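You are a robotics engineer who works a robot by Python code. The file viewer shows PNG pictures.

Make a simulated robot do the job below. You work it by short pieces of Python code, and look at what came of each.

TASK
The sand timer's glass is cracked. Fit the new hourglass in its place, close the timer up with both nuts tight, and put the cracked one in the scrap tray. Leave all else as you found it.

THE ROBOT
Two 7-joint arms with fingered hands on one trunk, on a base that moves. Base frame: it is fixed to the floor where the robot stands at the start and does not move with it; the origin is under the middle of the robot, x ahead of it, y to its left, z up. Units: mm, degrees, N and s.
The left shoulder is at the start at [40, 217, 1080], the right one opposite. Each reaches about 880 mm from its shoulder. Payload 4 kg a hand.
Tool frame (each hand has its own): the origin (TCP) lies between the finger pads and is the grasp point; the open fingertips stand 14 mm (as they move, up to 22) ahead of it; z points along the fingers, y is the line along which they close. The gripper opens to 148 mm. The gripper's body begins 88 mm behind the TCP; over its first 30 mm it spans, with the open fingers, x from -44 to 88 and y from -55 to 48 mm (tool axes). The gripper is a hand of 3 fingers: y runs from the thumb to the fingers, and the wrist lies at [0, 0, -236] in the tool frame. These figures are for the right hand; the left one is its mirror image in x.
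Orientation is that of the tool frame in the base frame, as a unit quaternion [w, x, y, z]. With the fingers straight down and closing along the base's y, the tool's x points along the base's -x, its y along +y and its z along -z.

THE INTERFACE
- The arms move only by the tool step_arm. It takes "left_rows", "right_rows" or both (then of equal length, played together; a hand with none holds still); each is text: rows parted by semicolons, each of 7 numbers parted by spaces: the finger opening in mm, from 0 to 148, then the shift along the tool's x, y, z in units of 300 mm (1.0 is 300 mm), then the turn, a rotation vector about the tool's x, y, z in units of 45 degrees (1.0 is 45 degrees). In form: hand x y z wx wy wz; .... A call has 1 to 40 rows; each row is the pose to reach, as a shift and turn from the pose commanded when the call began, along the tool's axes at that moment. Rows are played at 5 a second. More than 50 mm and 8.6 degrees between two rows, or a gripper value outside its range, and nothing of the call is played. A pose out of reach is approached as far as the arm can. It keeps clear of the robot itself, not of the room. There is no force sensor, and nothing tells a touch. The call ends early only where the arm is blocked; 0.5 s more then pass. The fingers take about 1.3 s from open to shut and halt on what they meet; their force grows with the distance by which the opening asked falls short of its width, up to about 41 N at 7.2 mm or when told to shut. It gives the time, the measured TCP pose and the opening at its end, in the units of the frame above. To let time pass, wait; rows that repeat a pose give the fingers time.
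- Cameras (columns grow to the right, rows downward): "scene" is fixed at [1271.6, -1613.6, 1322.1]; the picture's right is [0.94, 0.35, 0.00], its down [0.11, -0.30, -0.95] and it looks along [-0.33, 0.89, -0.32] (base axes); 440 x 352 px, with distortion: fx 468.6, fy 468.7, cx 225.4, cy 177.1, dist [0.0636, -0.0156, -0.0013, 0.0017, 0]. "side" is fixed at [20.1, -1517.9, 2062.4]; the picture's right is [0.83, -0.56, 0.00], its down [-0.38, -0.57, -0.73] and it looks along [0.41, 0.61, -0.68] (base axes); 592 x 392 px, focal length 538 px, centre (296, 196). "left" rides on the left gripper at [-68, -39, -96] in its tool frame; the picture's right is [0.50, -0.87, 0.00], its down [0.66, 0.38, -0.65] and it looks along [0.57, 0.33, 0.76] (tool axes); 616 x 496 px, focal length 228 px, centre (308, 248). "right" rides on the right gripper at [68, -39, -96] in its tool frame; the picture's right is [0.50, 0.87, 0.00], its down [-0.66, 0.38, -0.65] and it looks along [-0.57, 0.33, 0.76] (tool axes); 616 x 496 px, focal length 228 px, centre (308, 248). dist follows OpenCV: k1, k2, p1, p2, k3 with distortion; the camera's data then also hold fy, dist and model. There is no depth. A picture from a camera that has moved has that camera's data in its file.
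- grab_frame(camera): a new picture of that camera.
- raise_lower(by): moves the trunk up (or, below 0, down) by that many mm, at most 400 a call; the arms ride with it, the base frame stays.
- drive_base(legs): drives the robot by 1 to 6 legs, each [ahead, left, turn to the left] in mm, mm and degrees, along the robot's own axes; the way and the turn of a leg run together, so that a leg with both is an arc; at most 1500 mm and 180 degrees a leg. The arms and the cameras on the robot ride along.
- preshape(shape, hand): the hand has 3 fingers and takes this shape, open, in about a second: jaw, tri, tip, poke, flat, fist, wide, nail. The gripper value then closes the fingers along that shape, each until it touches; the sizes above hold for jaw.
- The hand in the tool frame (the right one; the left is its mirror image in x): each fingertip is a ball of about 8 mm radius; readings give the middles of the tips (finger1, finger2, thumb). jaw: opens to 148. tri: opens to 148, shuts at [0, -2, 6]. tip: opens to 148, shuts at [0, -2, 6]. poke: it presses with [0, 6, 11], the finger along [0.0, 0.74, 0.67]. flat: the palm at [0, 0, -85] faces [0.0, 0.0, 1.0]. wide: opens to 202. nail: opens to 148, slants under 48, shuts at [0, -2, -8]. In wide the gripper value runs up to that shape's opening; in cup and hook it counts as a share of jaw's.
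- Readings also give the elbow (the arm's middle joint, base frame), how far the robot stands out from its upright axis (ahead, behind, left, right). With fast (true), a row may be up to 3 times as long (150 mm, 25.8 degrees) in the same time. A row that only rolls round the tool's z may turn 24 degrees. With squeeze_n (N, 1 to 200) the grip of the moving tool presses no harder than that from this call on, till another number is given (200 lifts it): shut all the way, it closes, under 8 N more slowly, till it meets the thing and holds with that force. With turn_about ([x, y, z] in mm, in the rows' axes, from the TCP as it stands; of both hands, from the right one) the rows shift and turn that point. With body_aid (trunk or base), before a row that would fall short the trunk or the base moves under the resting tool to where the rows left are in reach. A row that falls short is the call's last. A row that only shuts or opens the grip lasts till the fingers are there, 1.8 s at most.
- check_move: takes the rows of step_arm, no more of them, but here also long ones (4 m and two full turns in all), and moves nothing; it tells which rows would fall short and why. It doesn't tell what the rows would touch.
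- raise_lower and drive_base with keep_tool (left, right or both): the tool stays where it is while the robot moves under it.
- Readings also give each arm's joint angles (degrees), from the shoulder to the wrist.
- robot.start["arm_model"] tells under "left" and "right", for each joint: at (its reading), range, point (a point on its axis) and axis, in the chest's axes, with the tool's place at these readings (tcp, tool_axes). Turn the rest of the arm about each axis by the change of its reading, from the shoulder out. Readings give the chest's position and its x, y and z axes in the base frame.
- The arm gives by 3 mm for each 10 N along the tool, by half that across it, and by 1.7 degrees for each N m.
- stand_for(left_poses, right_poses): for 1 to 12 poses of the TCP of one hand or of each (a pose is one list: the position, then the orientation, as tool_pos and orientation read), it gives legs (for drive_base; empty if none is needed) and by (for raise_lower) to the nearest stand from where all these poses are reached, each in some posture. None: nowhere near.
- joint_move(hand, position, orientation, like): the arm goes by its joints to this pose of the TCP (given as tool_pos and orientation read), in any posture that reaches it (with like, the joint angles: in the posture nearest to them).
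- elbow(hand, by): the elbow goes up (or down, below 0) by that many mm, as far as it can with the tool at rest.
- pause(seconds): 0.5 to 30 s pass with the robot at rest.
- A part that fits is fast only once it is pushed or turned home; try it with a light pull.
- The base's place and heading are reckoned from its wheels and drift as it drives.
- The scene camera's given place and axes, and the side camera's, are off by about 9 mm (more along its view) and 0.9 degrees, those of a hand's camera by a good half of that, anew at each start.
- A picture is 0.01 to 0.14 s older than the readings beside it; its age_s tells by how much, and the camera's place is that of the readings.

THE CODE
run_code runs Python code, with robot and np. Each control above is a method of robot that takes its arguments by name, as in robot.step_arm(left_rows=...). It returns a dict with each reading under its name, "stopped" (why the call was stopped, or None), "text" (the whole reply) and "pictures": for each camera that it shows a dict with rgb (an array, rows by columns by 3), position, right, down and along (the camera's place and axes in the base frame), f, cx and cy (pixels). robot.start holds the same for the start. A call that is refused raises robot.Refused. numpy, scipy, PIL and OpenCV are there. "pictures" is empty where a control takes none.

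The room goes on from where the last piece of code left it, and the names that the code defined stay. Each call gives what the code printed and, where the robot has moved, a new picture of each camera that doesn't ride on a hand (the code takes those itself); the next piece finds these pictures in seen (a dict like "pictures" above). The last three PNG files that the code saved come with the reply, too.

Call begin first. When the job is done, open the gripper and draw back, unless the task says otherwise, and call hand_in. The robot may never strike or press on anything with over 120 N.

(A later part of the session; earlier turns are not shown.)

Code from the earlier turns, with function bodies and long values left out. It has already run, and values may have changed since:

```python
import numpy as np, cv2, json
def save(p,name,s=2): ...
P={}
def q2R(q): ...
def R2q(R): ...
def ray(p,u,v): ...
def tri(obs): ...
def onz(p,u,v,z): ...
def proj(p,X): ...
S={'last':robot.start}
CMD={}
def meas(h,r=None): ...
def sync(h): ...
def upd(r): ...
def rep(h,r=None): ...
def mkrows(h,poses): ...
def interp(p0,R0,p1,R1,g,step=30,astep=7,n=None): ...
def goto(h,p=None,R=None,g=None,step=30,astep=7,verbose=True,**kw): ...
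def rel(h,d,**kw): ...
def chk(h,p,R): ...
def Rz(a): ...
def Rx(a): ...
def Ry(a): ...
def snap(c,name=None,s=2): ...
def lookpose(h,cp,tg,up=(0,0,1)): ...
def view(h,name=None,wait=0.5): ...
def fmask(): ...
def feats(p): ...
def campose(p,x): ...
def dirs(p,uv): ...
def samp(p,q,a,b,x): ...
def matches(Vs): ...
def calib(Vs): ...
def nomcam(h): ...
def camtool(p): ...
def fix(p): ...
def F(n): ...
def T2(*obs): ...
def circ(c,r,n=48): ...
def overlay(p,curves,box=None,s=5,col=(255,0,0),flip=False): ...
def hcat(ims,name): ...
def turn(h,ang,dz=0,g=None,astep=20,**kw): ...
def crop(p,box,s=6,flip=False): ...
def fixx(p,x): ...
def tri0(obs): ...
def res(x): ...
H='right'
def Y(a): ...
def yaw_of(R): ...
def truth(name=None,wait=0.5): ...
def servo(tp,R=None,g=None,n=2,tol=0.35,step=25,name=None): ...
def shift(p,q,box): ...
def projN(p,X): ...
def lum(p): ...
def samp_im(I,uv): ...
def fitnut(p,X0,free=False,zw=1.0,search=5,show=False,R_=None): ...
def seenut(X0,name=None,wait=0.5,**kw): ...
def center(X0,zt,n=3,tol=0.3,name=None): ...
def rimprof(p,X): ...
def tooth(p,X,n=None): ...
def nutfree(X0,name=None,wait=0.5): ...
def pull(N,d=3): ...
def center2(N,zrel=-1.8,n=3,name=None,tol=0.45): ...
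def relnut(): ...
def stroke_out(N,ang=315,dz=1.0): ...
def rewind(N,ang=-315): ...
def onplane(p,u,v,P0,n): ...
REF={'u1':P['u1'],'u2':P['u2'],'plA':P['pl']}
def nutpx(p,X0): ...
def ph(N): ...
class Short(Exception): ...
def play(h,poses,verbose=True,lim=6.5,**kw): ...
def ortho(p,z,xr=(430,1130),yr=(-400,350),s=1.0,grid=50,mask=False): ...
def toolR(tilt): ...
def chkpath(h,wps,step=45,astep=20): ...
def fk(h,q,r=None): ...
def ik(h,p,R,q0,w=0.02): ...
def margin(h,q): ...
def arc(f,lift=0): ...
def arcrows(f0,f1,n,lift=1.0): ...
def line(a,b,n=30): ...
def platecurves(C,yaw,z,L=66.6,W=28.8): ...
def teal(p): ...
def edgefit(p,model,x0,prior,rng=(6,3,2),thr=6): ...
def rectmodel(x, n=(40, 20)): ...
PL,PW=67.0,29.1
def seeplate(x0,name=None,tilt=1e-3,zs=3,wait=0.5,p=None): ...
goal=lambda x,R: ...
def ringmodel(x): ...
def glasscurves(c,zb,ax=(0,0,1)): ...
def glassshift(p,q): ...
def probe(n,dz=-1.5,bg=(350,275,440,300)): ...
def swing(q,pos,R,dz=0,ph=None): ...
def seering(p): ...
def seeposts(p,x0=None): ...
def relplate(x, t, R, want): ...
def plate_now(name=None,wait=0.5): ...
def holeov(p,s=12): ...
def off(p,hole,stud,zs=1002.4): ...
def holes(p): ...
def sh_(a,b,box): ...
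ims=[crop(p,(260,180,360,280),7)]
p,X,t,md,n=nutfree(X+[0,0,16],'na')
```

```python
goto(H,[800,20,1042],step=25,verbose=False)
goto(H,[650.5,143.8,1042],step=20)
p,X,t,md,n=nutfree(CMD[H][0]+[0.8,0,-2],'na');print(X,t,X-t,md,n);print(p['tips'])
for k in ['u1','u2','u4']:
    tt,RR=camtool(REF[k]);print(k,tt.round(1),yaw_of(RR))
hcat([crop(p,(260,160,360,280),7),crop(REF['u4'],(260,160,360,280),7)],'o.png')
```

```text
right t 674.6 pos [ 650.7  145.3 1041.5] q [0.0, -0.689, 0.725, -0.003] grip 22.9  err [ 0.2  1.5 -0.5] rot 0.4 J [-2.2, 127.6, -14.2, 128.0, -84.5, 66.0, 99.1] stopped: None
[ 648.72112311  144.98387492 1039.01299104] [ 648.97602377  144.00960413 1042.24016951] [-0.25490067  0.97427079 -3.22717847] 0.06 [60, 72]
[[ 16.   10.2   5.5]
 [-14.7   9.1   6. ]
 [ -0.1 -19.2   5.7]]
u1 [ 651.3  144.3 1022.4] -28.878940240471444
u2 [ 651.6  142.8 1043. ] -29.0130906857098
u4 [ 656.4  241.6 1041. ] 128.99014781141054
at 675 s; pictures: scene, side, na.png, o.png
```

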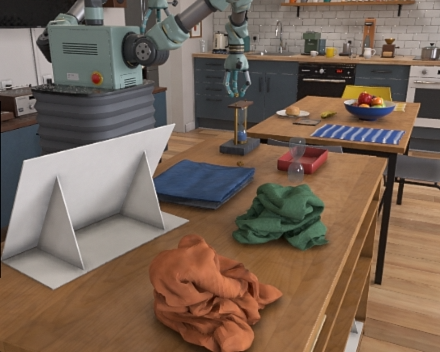

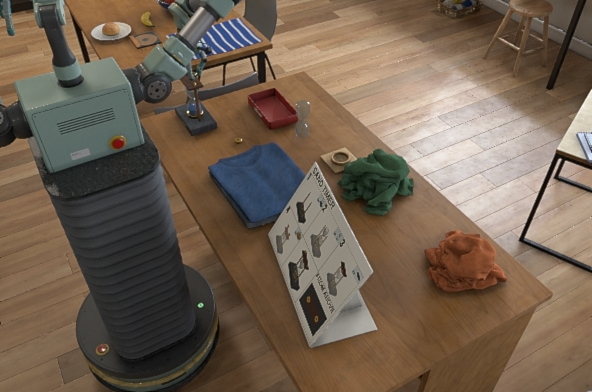

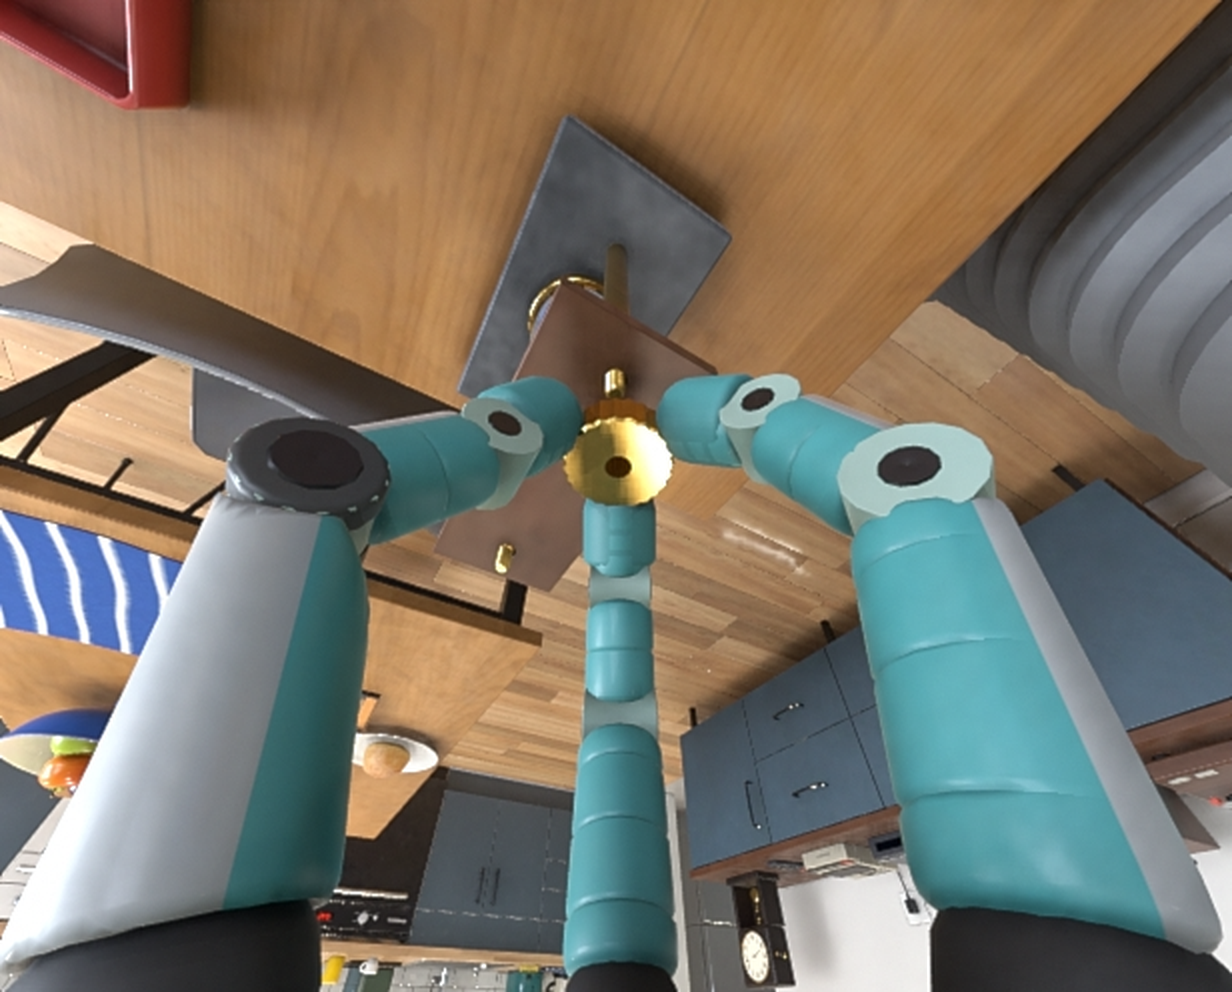

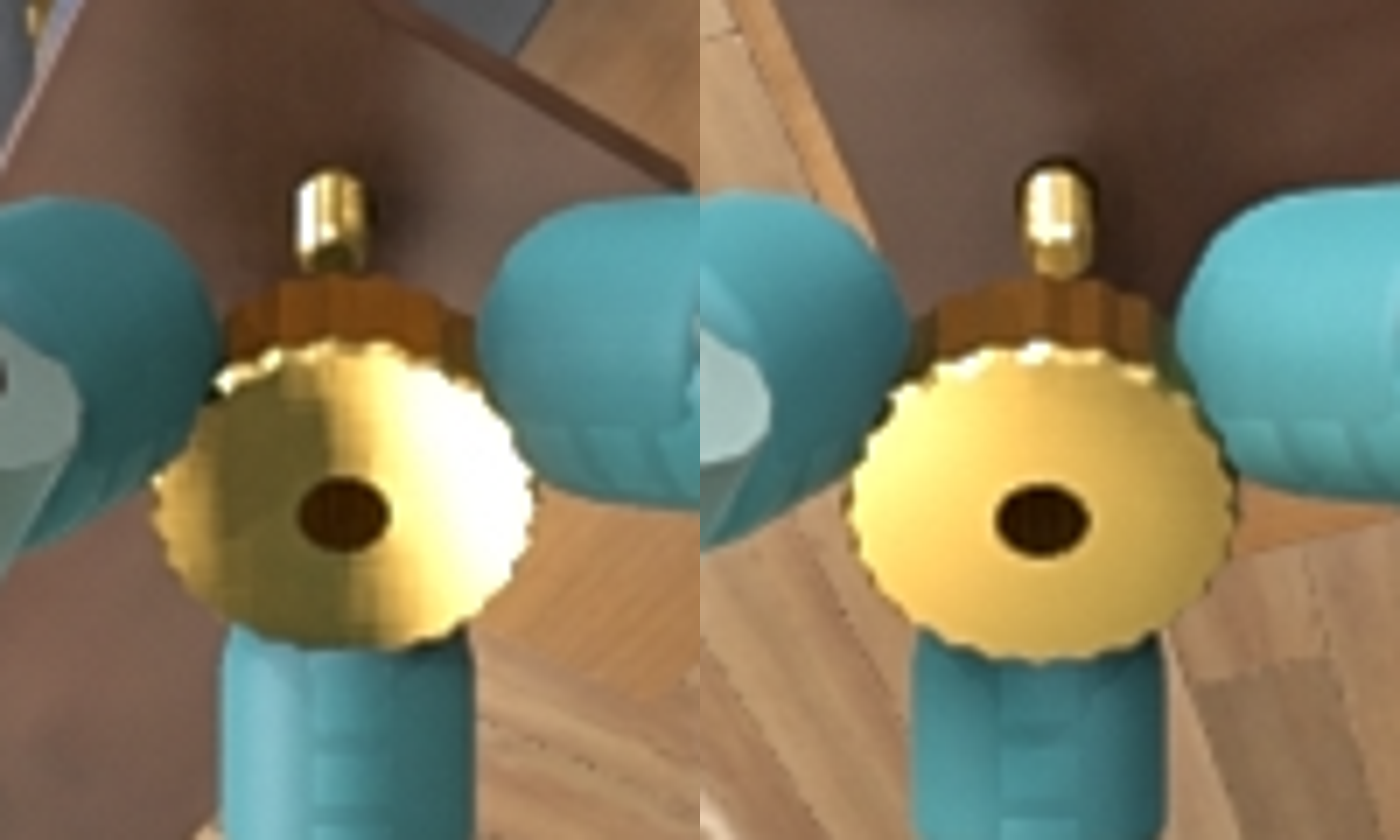

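```python
def studcurves(c,zt):
    return [circ([c[0],c[1],zt],1.9,20),circ([c[0],c[1],zt-1.2],3,28),circ([c[0],c[1],zt-11.2],3,28)]
q=REF['plate_on'];_,xq,tq,Rq=seeplate([654.3,192.3,991,87],p=q)
a=onz(fix(q),659.5/2,207/2,xq[2]+11.2);b=onz(fix(q),510.5/2,485.5/2,xq[2]+11.2)
print(a,b,Rz(-xq[3])@(a-xq[:3]),Rz(-xq[3])@(b-xq[:3]))
_,x,t,R=seeplate([652.5,192.3,991,87],p=p)
def studs_of(x,d=(0,0)):
    return [x[:3]+Rz(x[3])@np.array([s*48.7+d[0],d[1],11.2]) for s in (-1,1)]
sa,sb=studs_of(xq)
i1=overlay(fix(q),studcurves(sa,sa[2]),(314,86,344,116),16);i2=overlay(fix(q),studcurves(sb,sb[2]),(241,224,271,254),16)
hcat([i1,i2],'o.png')
sa,sb=studs_of(x)
i1=overlay(fix(p),studcurves(sa,sa[2]),(292,176,322,206),16);i2=overlay(fix(p),studcurves(sb,sb[2]),(237,264,267,294),16)
hcat([i1,i2],'o2.png')
overlay(fix(p),platecurves(x[:2],x[3],x[2],PL,PW),(200,120,380,310),6).save('o3.png')
```

```text
plate [652.52 193.09 991.3   87.06  -0.    -0.  ] 0.11 117 | in tool [ -0.77 -15.39  46.2 ] [-0.24 -0.25 -0.73] | tcp [ 636.9  193.5 1037.4] [ 639.   194.5 1038.1] grip 22.9
[ 651.5  143.7 1002.5] [ 656.3  240.2 1002.5] [-49.376269    -1.5164143   11.20032798] [47.24290593 -1.35818593 11.20032798]
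plate [652.91 190.88 994.22  87.1    0.    -0.  ] 0.17 56 | in tool [-47.08  -1.52  47.95] [-0.09 -0.08  0.04] | tcp [ 649.   144.  1042.2] [ 650.4  145.4 1041.7] grip 22.9
at 675 s; pictures: o.png, o2.png, o3.png
```

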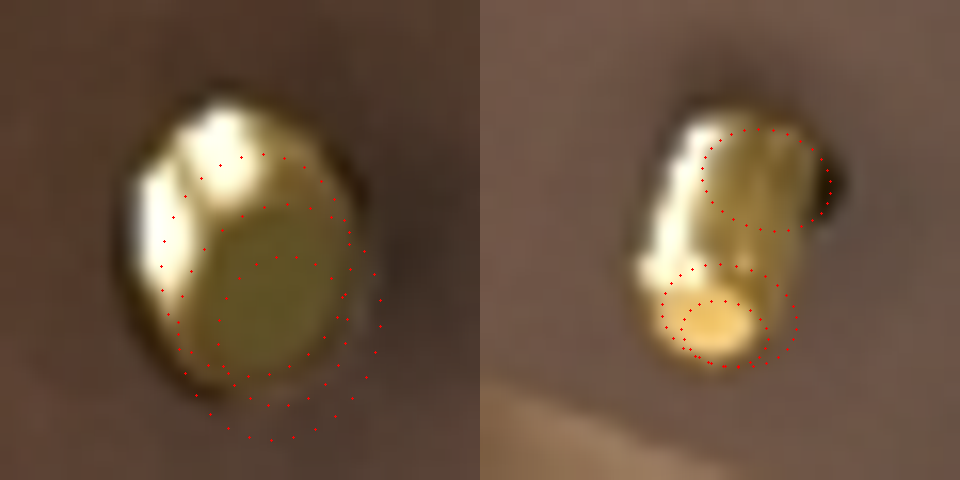

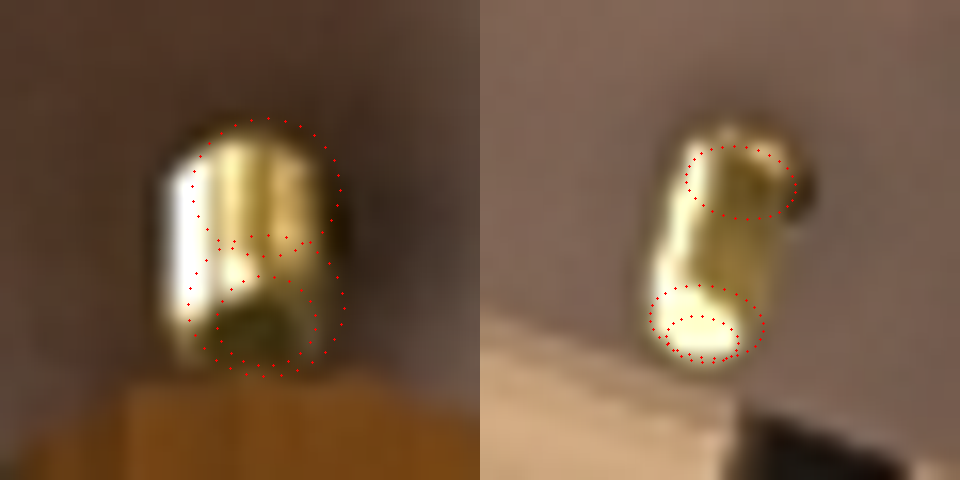

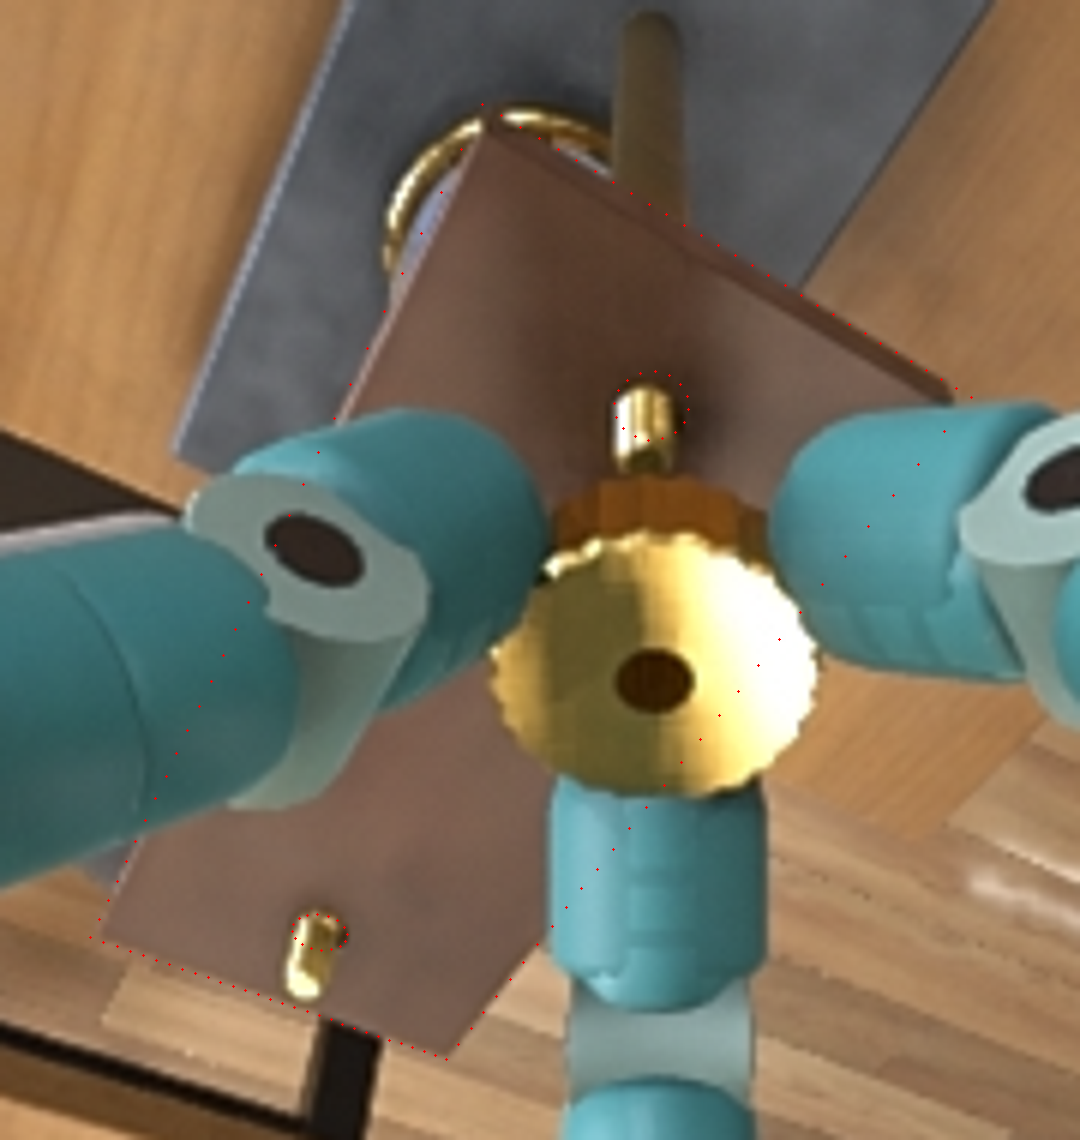

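```python
def silh(p):
    cam=fix(p)['position']
    def m(x):
        R=Rz(x[3]);Pm=[];D=[];c=R.T@(cam-x[:3])
        for s in (1,-1):
            z=-8 if s*c[1]>PW else 0
            for t in np.linspace(-.95,.95,50): Pm.append([PL*t,s*PW,z]);D.append([1,0,0])
            z=-8 if s*c[0]>PL else 0
            for t in np.linspace(-.9,.9,25): Pm.append([s*PL,PW*t,z]);D.append([0,1,0])
        return np.array(Pm)@R.T+x[:3],np.array(D,float)@R.T
    return m
def plate2(p,x0=(653,192.5,991.3,87)):
    x,md,k=edgefit(p,silh(p),x0,[9,9,3,2],rng=(4,2,1.5));return x,md,k
for q in (REF['plate_on'],P['na']):
    xx,md,k=plate2(q);tt,RR=camtool(q);print(xx.round(2),md,k,(xx[:3]-tt).round(2))
q=REF['plate_on'];xq=plate2(q)[0]
a=onz(fix(q),314+266/16,86+293/16,xq[2]+11.2);b=onz(fix(q),241+(712-480)/16,224+327/16,xq[2]+11.2)
print(a,b,Rz(-xq[3])@(a-xq[:3]),Rz(-xq[3])@(b-xq[:3]))
x=plate2(p)[0]
a=onz(fix(p),292+247/16,176+340/16,x[2]+11.2);b=onz(fix(p),237+(700-480)/16,264+335/16,x[2]+11.2)
print(a,b,Rz(-x[3])@(a-x[:3]),Rz(-x[3])@(b-x[:3]))
t,R=camtool(p)
for zr in (1.7,2.3,3.2):
    nn=onz(fix(p),260+344/7,160+515/7,t[2]-zr);print(zr,nn,a-nn)
```

```text
[652.5  193.1  991.26  87.08] 0.09 135 [ 15.57  -0.42 -46.18]
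[651.7  193.88 991.87  86.8 ] 0.1 66 [  2.73  49.87 -50.37]
[ 651.   143.8 1002.5] [ 655.7  241.6 1002.5] [-49.315012    -1.01527217  11.23710918] [48.59744244 -0.73020181 11.23710918]
[ 650.2  144.4 1003.1] [ 655.1  242.1 1003.1] [-49.48399381  -1.26111425  11.22995738] [48.3372041  -0.70143634 11.22995738]
1.7 [ 649.3  143.9 1040.5] [  0.9   0.5 -37.4]
2.3 [ 649.1  144.3 1039.9] [  1.1   0.1 -36.8]
3.2 [ 648.8  144.9 1039. ] [  1.4  -0.5 -35.9]
at 675 s; pictures: none, as the robot has not moved
```

```python
SA=np.array([-49.3,-1.05,11.2]);SB=np.array([48.55,-0.73,11.2])
def bore(p,uv0=(309,233.5)):
    I=lum(p);u0,v0=int(uv0[0]),int(uv0[1]);w=I[v0-10:v0+11,u0-11:u0+12]
    lo=np.percentile(w,8);hi=np.percentile(w,60);m=np.clip((0.5*(lo+hi)+10-w)/20,0,1)
    n,lab=cv2.connectedComponents((m>0.1).astype(np.uint8));k=lab[10,11]
    m=m*(lab==k);vv,uu=np.mgrid[v0-10:v0+11,u0-11:u0+12]
    return np.array([(uu*m).sum()/m.sum()+0.5,(vv*m).sum()/m.sum()+0.5]),m.sum()
def onz2(q,uv,z):
    o,d=ray(q,*uv);return o+d*(z-o[2])/d[2]
def nutoff(Sx,zr=2.2,name='na',p=None):
    p=p or view(H,name);t,R=camtool(p);x,md,k=plate2(p)
    s=x[:3]+Rz(x[3])@Sx;uv,a=bore(p);nn=onz2(fix(p),uv,t[2]-zr)
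    print('plate',x.round(1),md,k,'bore px',uv.round(1),round(a),'stud-nut',(s-nn).round(2),'tcp',t.round(1),p['tool'][0],'grip',S['last'][H+'_grip_width'])
    return p,s-nn
p,e=nutoff(SA,p=p)
rel(H,[e[0],e[1],-19],step=4,verbose=False)
p,e=nutoff(SA)
hcat([crop(p,(260,160,360,280),7),crop(REF['u1'],(260,160,360,280),7)],'o.png')
```

```text
plate [651.7 193.9 991.9  86.8] 0.1 66 bore px [308.4 233.7] 109 stud-nut [  0.59   0.09 -36.97] tcp [ 649.   144.  1042.2] [ 650.4  145.4 1041.7] grip 22.9
plate [652.4 194.  991.4  86.9] 0.11 72 bore px [306.5 233.5] 155 stud-nut [ -2.    -0.42 -18.19] tcp [ 651.4  144.3 1023. ] [ 652.3  145.2 1024. ] grip 22.9
at 677 s; pictures: scene, side, na.png, o.png
```

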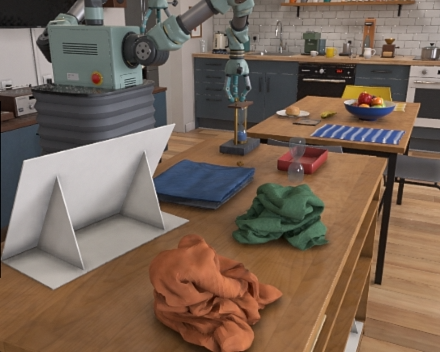

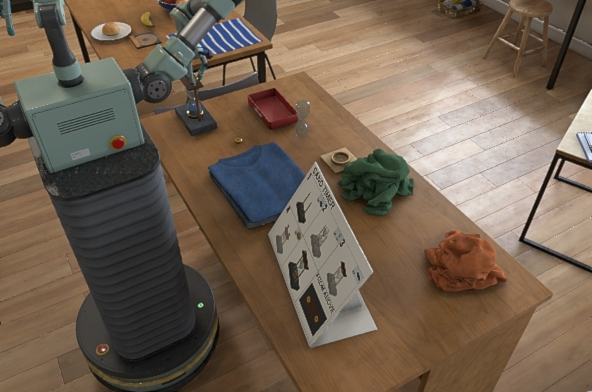

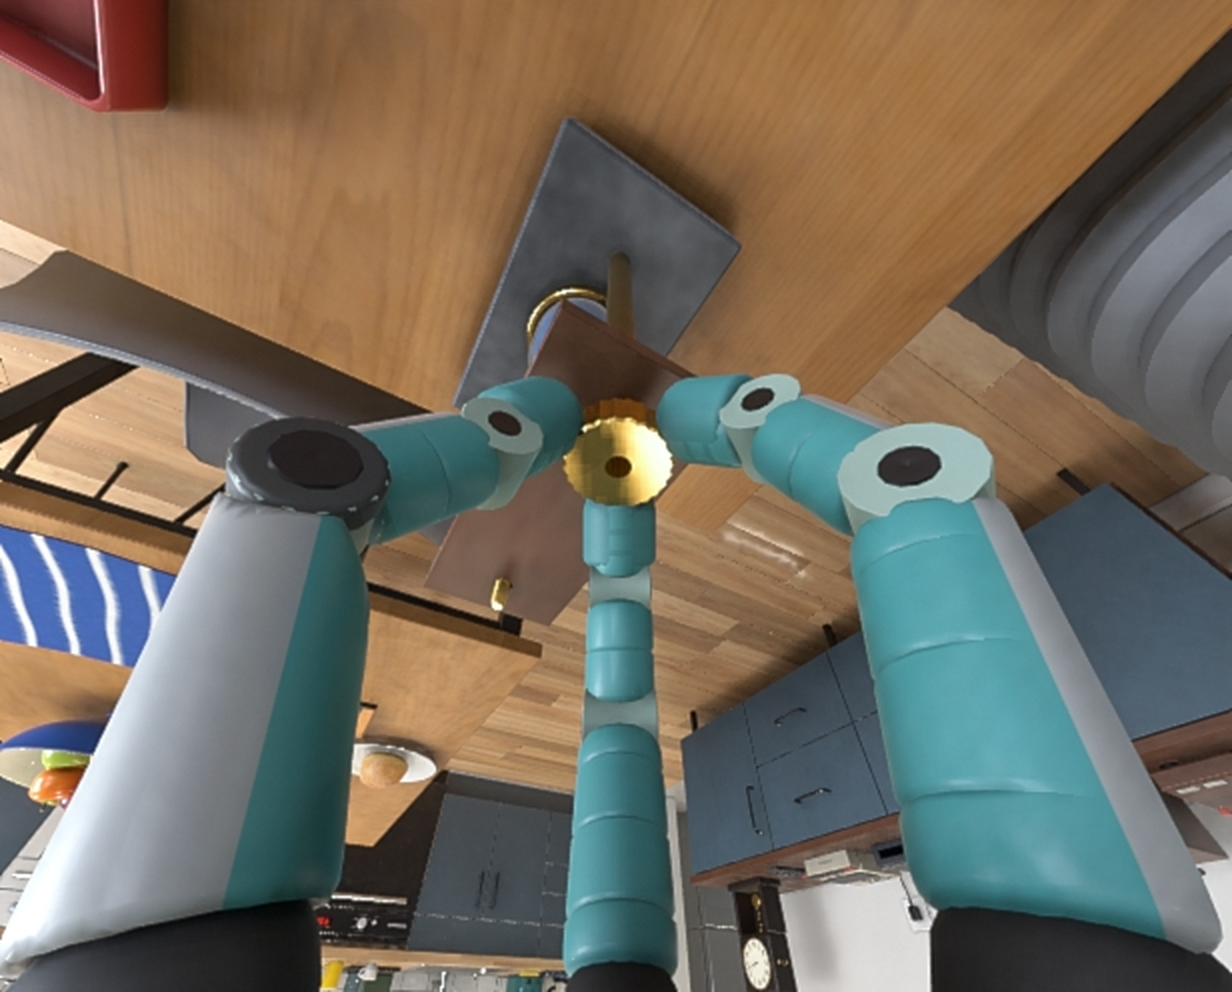

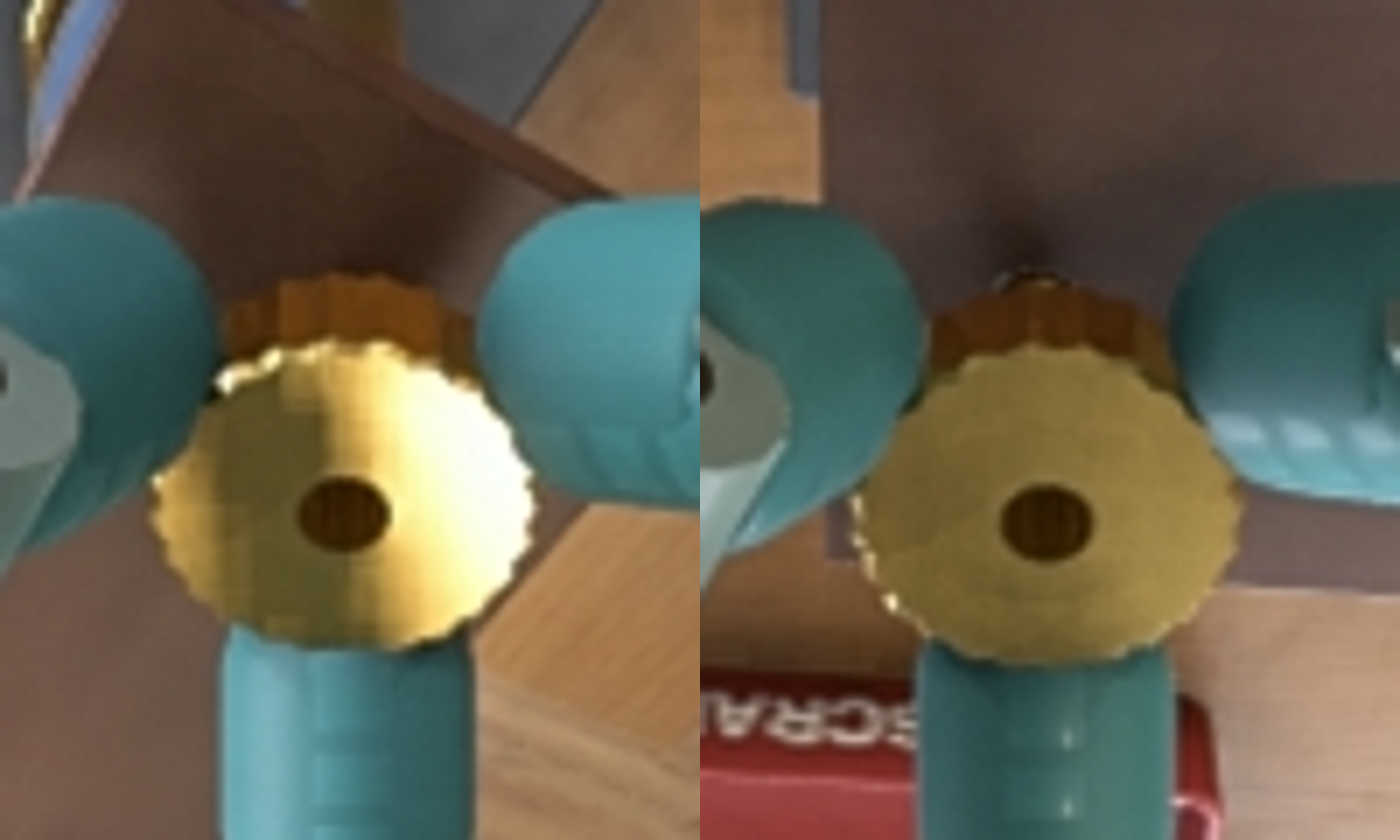

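```python
def bore(p,uv0=(309,233.5)):
    I=lum(p);u0,v0=int(uv0[0]),int(uv0[1]);w=I[v0-10:v0+11,u0-11:u0+12]
    lo=np.percentile(w,6);m=np.clip((lo+45-w)/25,0,1)
    n,lab=cv2.connectedComponents((m>0.1).astype(np.uint8));k=lab[10,11]
    m=m*(lab==k);vv,uu=np.mgrid[v0-10:v0+11,u0-11:u0+12]
    return np.array([(uu*m).sum()/m.sum()+0.5,(vv*m).sum()/m.sum()+0.5]),m.sum()
p,e=nutoff(SA,p=p)
print('ref:');nutoff(SA*[1,0,1]+[0.6,0,0],p=REF['u1'],zr=0.5)
if np.abs(e[:2]).max()>0.35:
    rel(H,[e[0],e[1],-1],verbose=False);p,e=nutoff(SA)
```

```text
plate [652.4 194.  991.4  86.9] 0.11 72 bore px [307.4 233.3] 126 stud-nut [ -1.65  -0.16 -18.19] tcp [ 651.4  144.3 1023. ] [ 652.3  145.2 1024. ] grip 22.9
ref:
plate [654.1 191.9 991.3  86.9] 0.08 85 bore px [309.5 234.9] 107 stud-nut [  0.52  -0.88 -19.4 ] tcp [ 651.3  144.3 1022.4] [ 651.7  145.4 1022. ] grip 22.9
plate [653.5 193.8 990.6  86.9] 0.13 78 bore px [307.8 233.2] 115 stud-nut [  0.7    0.18 -16.63] tcp [ 650.3  144.  1020.7] [ 650.4  145.1 1022. ] grip 22.9
at 679 s; pictures: scene, side, na.png
```

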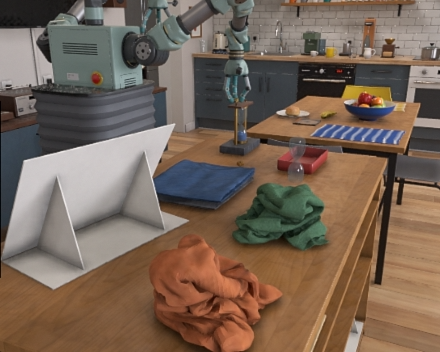

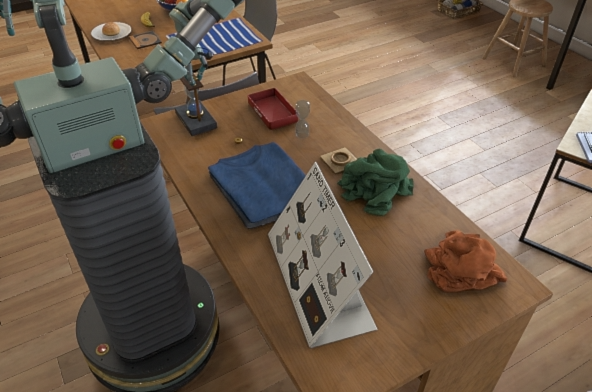

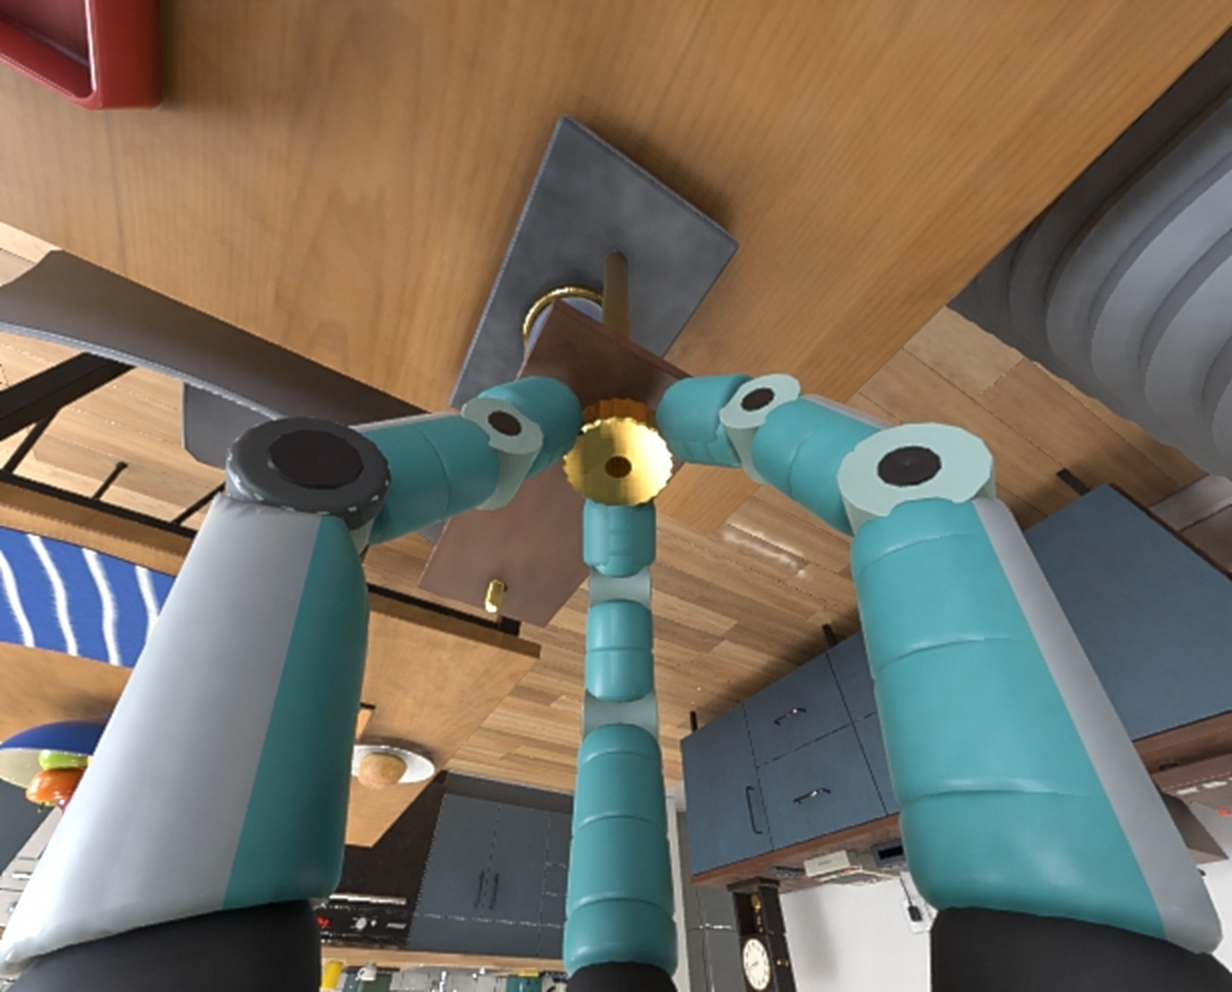

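```python
def bore(p,uv0=(309,233.5)):
    I=p['rgb'][...,1].astype(float);u0,v0=int(uv0[0]),int(uv0[1]);w=I[v0-10:v0+11,u0-11:u0+12]
    lo=np.percentile(w,6);m=np.clip((lo+35-w)/20,0,1)
    n,lab=cv2.connectedComponents((m>0.1).astype(np.uint8));k=lab[10,11]
    m=m*(lab==k);vv,uu=np.mgrid[v0-10:v0+11,u0-11:u0+12]
    return np.array([(uu*m).sum()/m.sum()+0.5,(vv*m).sum()/m.sum()+0.5]),m.sum()
p,e=nutoff(SA,p=p)
for i in range(3):
    if np.abs(e[:2]).max()<0.45: break
    rel(H,[0.7*e[0],0.7*e[1],-0.3],verbose=False);p,e=nutoff(SA)
```

```text
plate [653.5 193.8 990.6  86.9] 0.13 78 bore px [308.8 233.7] 100 stud-nut [  1.3    0.13 -16.63] tcp [ 650.3  144.  1020.7] [ 650.4  145.1 1022. ] grip 22.9
plate [653.  194.2 991.5  86.9] 0.1 78 bore px [307.5 233.6] 104 stud-nut [ -0.93  -0.49 -16.97] tcp [ 651.4  144.7 1021.8] [ 652.6  145.9 1023. ] grip 24.1
plate [653.  194.3 992.5  87. ] 0.08 78 bore px [307.4 233.5] 100 stud-nut [-5.800e-01 -1.000e-02 -1.615e+01] tcp [ 651.1  144.4 1022. ] [ 652.4  143.9 1022.5] grip 23.8
plate [652.9 192.8 991.4  87. ] 0.11 77 bore px [307.3 232.7] 104 stud-nut [  0.4    0.23 -16.63] tcp [ 649.7  143.1 1021.4] [ 651.   145.9 1023. ] grip 22.3
at 681 s; pictures: scene, side, na.png
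```

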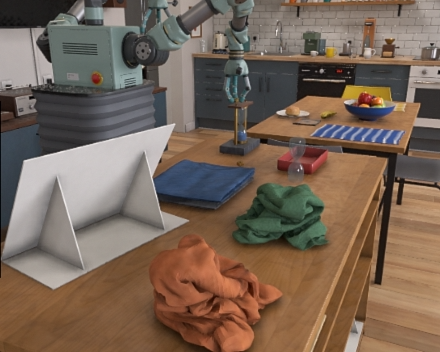

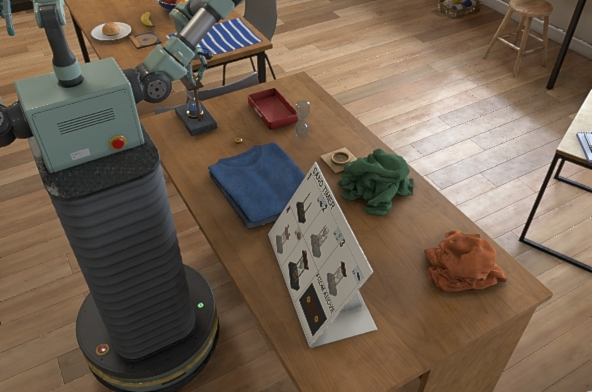

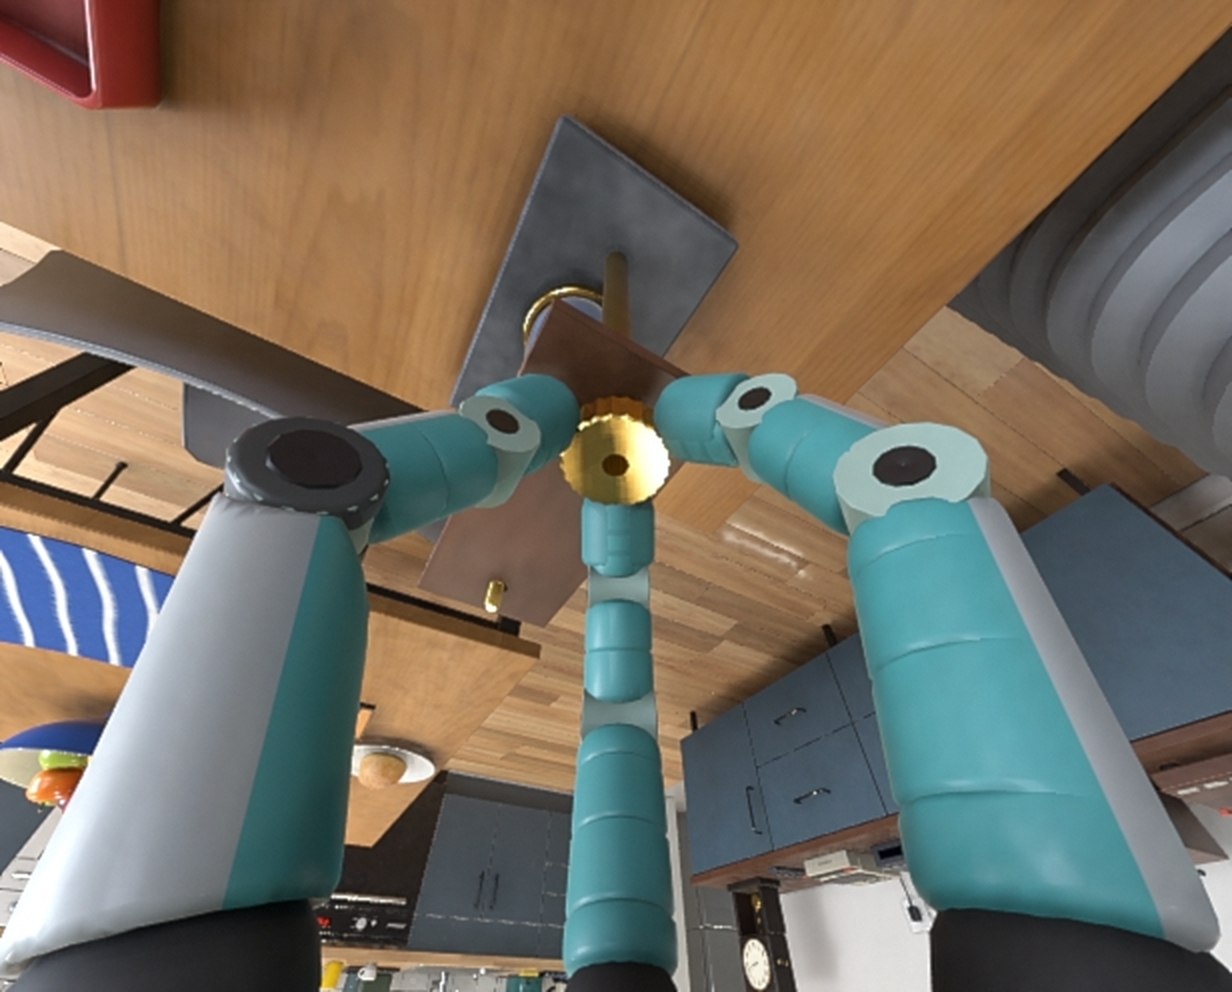

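```python
ims=[crop(p,(275,190,345,260),5)]
for i in range(4):
    uv0=bore(p)[0]
    rel(H,[0.4*e[0],0.4*e[1],-2.2],step=1.2,verbose=False);p,e=nutoff(SA);ims.append(crop(p,(275,190,345,260),5))
    if bore(p)[0][1]-uv0[1]>1.2: print('nut pushed up');break
hcat(ims,'o.png')
```

```text
plate [653.3 193.  994.6  87.1] 0.07 70 bore px [307.6 232.9] 103 stud-nut [  1.98  -0.42 -10.94] tcp [ 648.9  143.9 1018.9] [ 651.6  143.7 1018.6] grip 22.2
plate [653.1 193.6 991.9  86.9] 0.1 84 bore px [307.7 233.6] 100 stud-nut [ -0.09  -0.02 -10.76] tcp [ 650.8  143.8 1016. ] [ 652.7  145.2 1016. ] grip 21.8
plate [652.5 194.4 991.7  87. ] 0.09 80 bore px [307.8 233.9] 98 stud-nut [-0.26 -0.13 -9.2 ] tcp [ 650.6  144.5 1014.3] [ 652.5  145.3 1014.9] grip 21.8
plate [653.5 195.1 992.3  87.2] 0.09 73 bore px [307.7 233.5] 106 stud-nut [-0.08 -0.13 -6.66] tcp [ 651.3  145.4 1012.3] [ 651.7  145.6 1013.2] grip 22.5
at 687 s; pictures: scene, side, na.png, o.png
```

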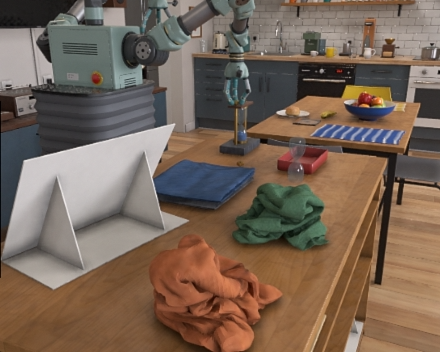

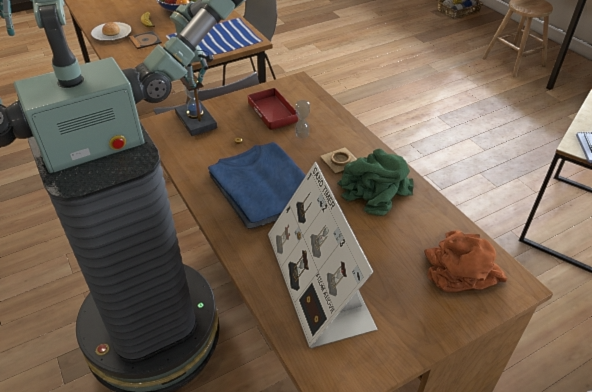

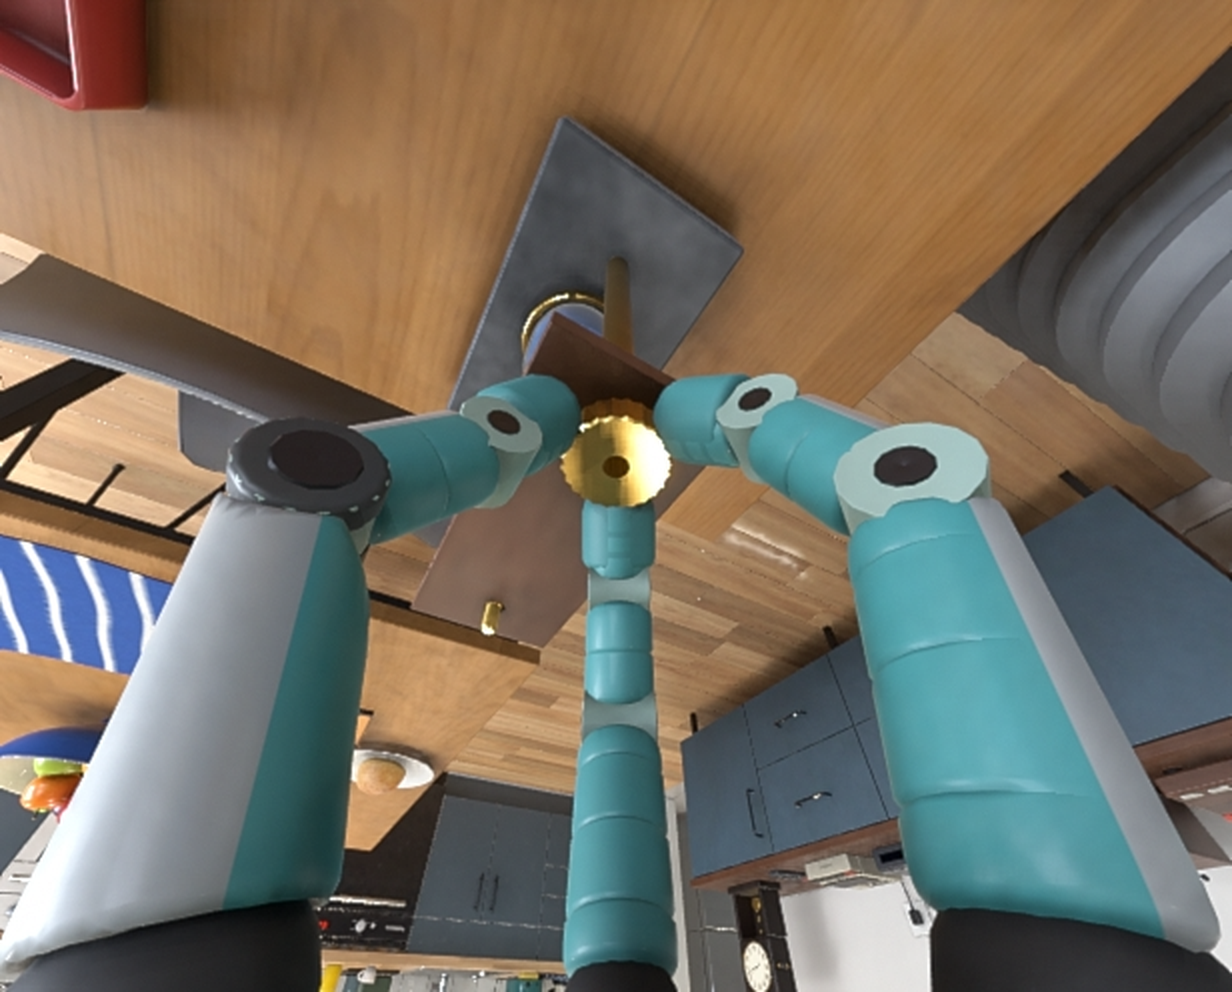

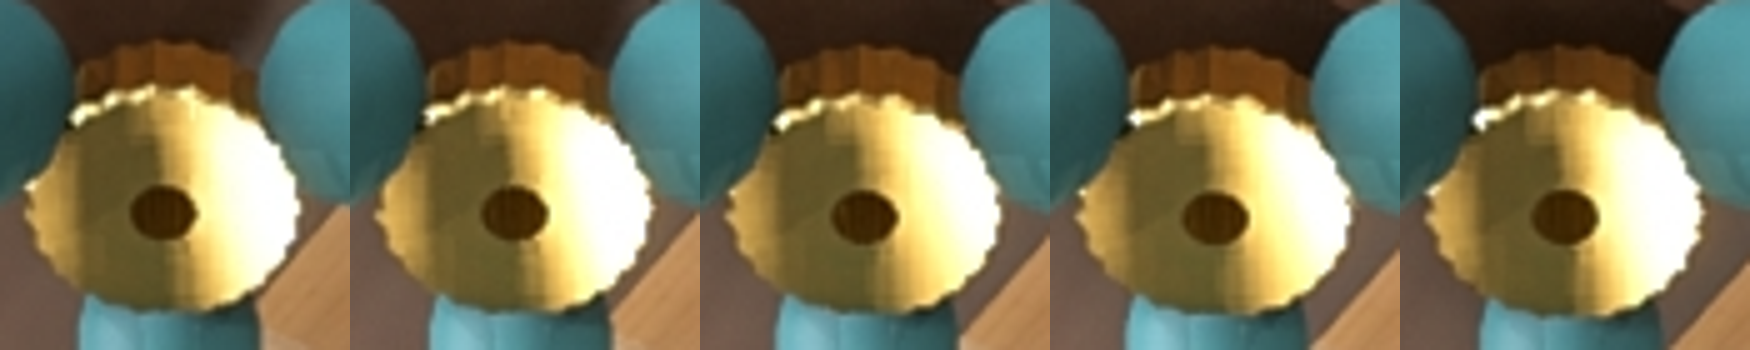

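```python
rel(H,[0,0,-1.2],verbose=False);p,e=nutoff(SA)
N=np.array([651.2,144.3,1009.3])
print(ph(N))
turn(H,16-yaw_of(CMD[H][1]),dz=-0.3,astep=10)
print(ph(N))
play(H,[(g,*CMD[H]) for g in (28,32,38,44,44)])
p,X,t,md,n=nutfree(N,'na');print(X,t,X-t,md,n,tooth(p,X,24));print(plate2(p))
```

```text
plate [653.3 194.2 990.3  87.1] 0.09 72 bore px [307.7 234.1] 102 stud-nut [ 0.35 -0.54 -6.  ] tcp [ 650.8  144.6 1009.8] [ 650.9  144.6 1011.2] grip 22.7
((24, 1.2, 6.8), np.float64(87.2), 22.7, array([ 0.2,  1.4, -3.1]))
right t 690.9 pos [ 651.5  144.6 1011.1] q [0.002, -0.138, 0.99, -0.002] grip 21.9  err [1.4 1.3 0.3] rot 0.3 J [-13.1, 139.0, -21.6, 129.0, -72.0, 41.8, 170.9] stopped: None
((24, 4.4, 4.7), np.float64(15.9), 21.8, array([ 1.1,  1. , -2.6]))
right t 693.5 pos [ 652.4  142.9 1011.2] q [0.002, -0.14, 0.99, -0.003] grip 42.6  err [ 2.3 -0.4  0.4] rot 0.4 J [-13.3, 139.0, -21.5, 129.0, -71.9, 41.8, 170.7] stopped: None
[ 650.77230309  143.9869566  1009.7378505 ] [ 650.12505593  143.01831586 1010.75112549] [ 0.64724716  0.96864074 -1.01327499] 0.15 [72, 72] (24, 5.3, 6.8)
(array([652.0350856 , 193.28851415, 992.55658181,  86.80624351]), 0.1, 100)
at 694 s; pictures: scene, side, na.png
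```

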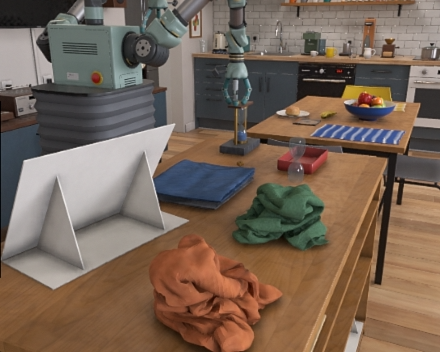

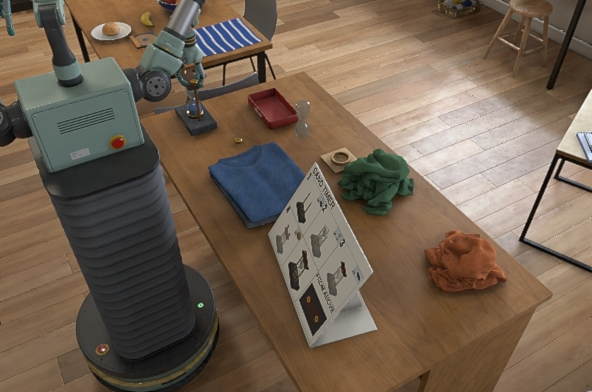

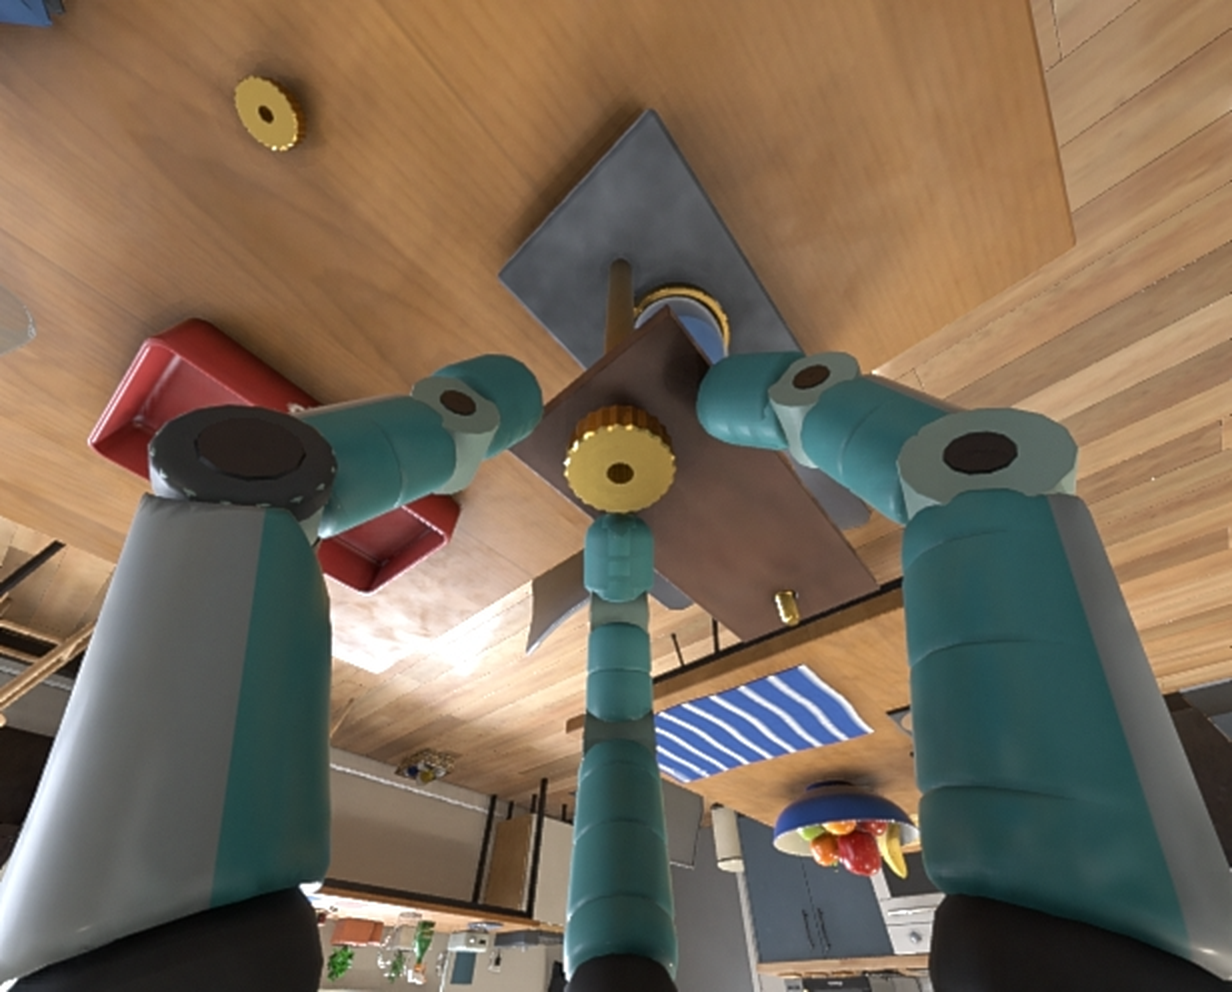

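```python
def nutstate(N,name='na'):
    p,X,t,md,n=nutfree(N,name);x,m2,k=plate2(p)
    print('nut',X.round(1),'rel',(X-t).round(1),'above plate %.2f'%(X[2]-x[2]),'plate',x.round(1),m2,k,'tooth',tooth(p,X,24),'yaw %.1f'%yaw_of(camtool(p)[1]),'grip',S['last'][H+'_grip_width'],'J7',S['last'][H+'_joint angles'][6])
    return X
def stroke_in(N,ang=-315,dz=-1.2,sq=10,astep=18):
    goto(H,g=0,verbose=False,squeeze_n=sq)
    X=nutstate(N)
    turn(H,ang,dz=dz,astep=astep,verbose=False)
    return nutstate(X+[0,0,ang/360])
N=X.copy()
N=rewind(N,315)
TOT={'A':71}
N=stroke_in(N);TOT['A']+=315
pull(N,2.5)
rel(H,[0,0,-2.5],verbose=False)
nutstate(N)
```

```text
centre: nut [ 651.83  143.19 1010.43] e [ 0.29 -0.31  0.5 ] md 0.08 [68, 72] tooth (24, 5.1, 7.2) it 1
nut [ 653.2  143.3 1008.8] rel [ 1.6  0.4 -2.7] above plate 16.67 plate [653.8 192.7 992.1  87.1] 0.12 92 tooth (24, 5.6, 5.5) yaw -29.1 grip 20.6 J7 -139.8
nut [ 652.3  144.9 1006. ] rel [ 0.4  1.1 -2.5] above plate 15.09 plate [652.8 193.3 990.9  86.8] 0.14 62 tooth (24, 5.6, 5.1) yaw 16.0 grip 21.0 J7 170.1
pull: tcp dz 1.7 / 0.9, nut z 1005.9 -> 1007.1, rel [ 0.4  1.1 -2.6] -> [ 0.6  0.8 -3.1]
nut [ 652.8  144.8 1007. ] rel [ 0.2  0.9 -2.8] above plate 15.53 plate [653.9 193.5 991.5  87.3] 0.17 70 tooth (24, 5.3, 4.6) yaw 15.9 grip 19.8 J7 170.0
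at 709 s; pictures: scene, side, n6.png, pl.png, na.png
```

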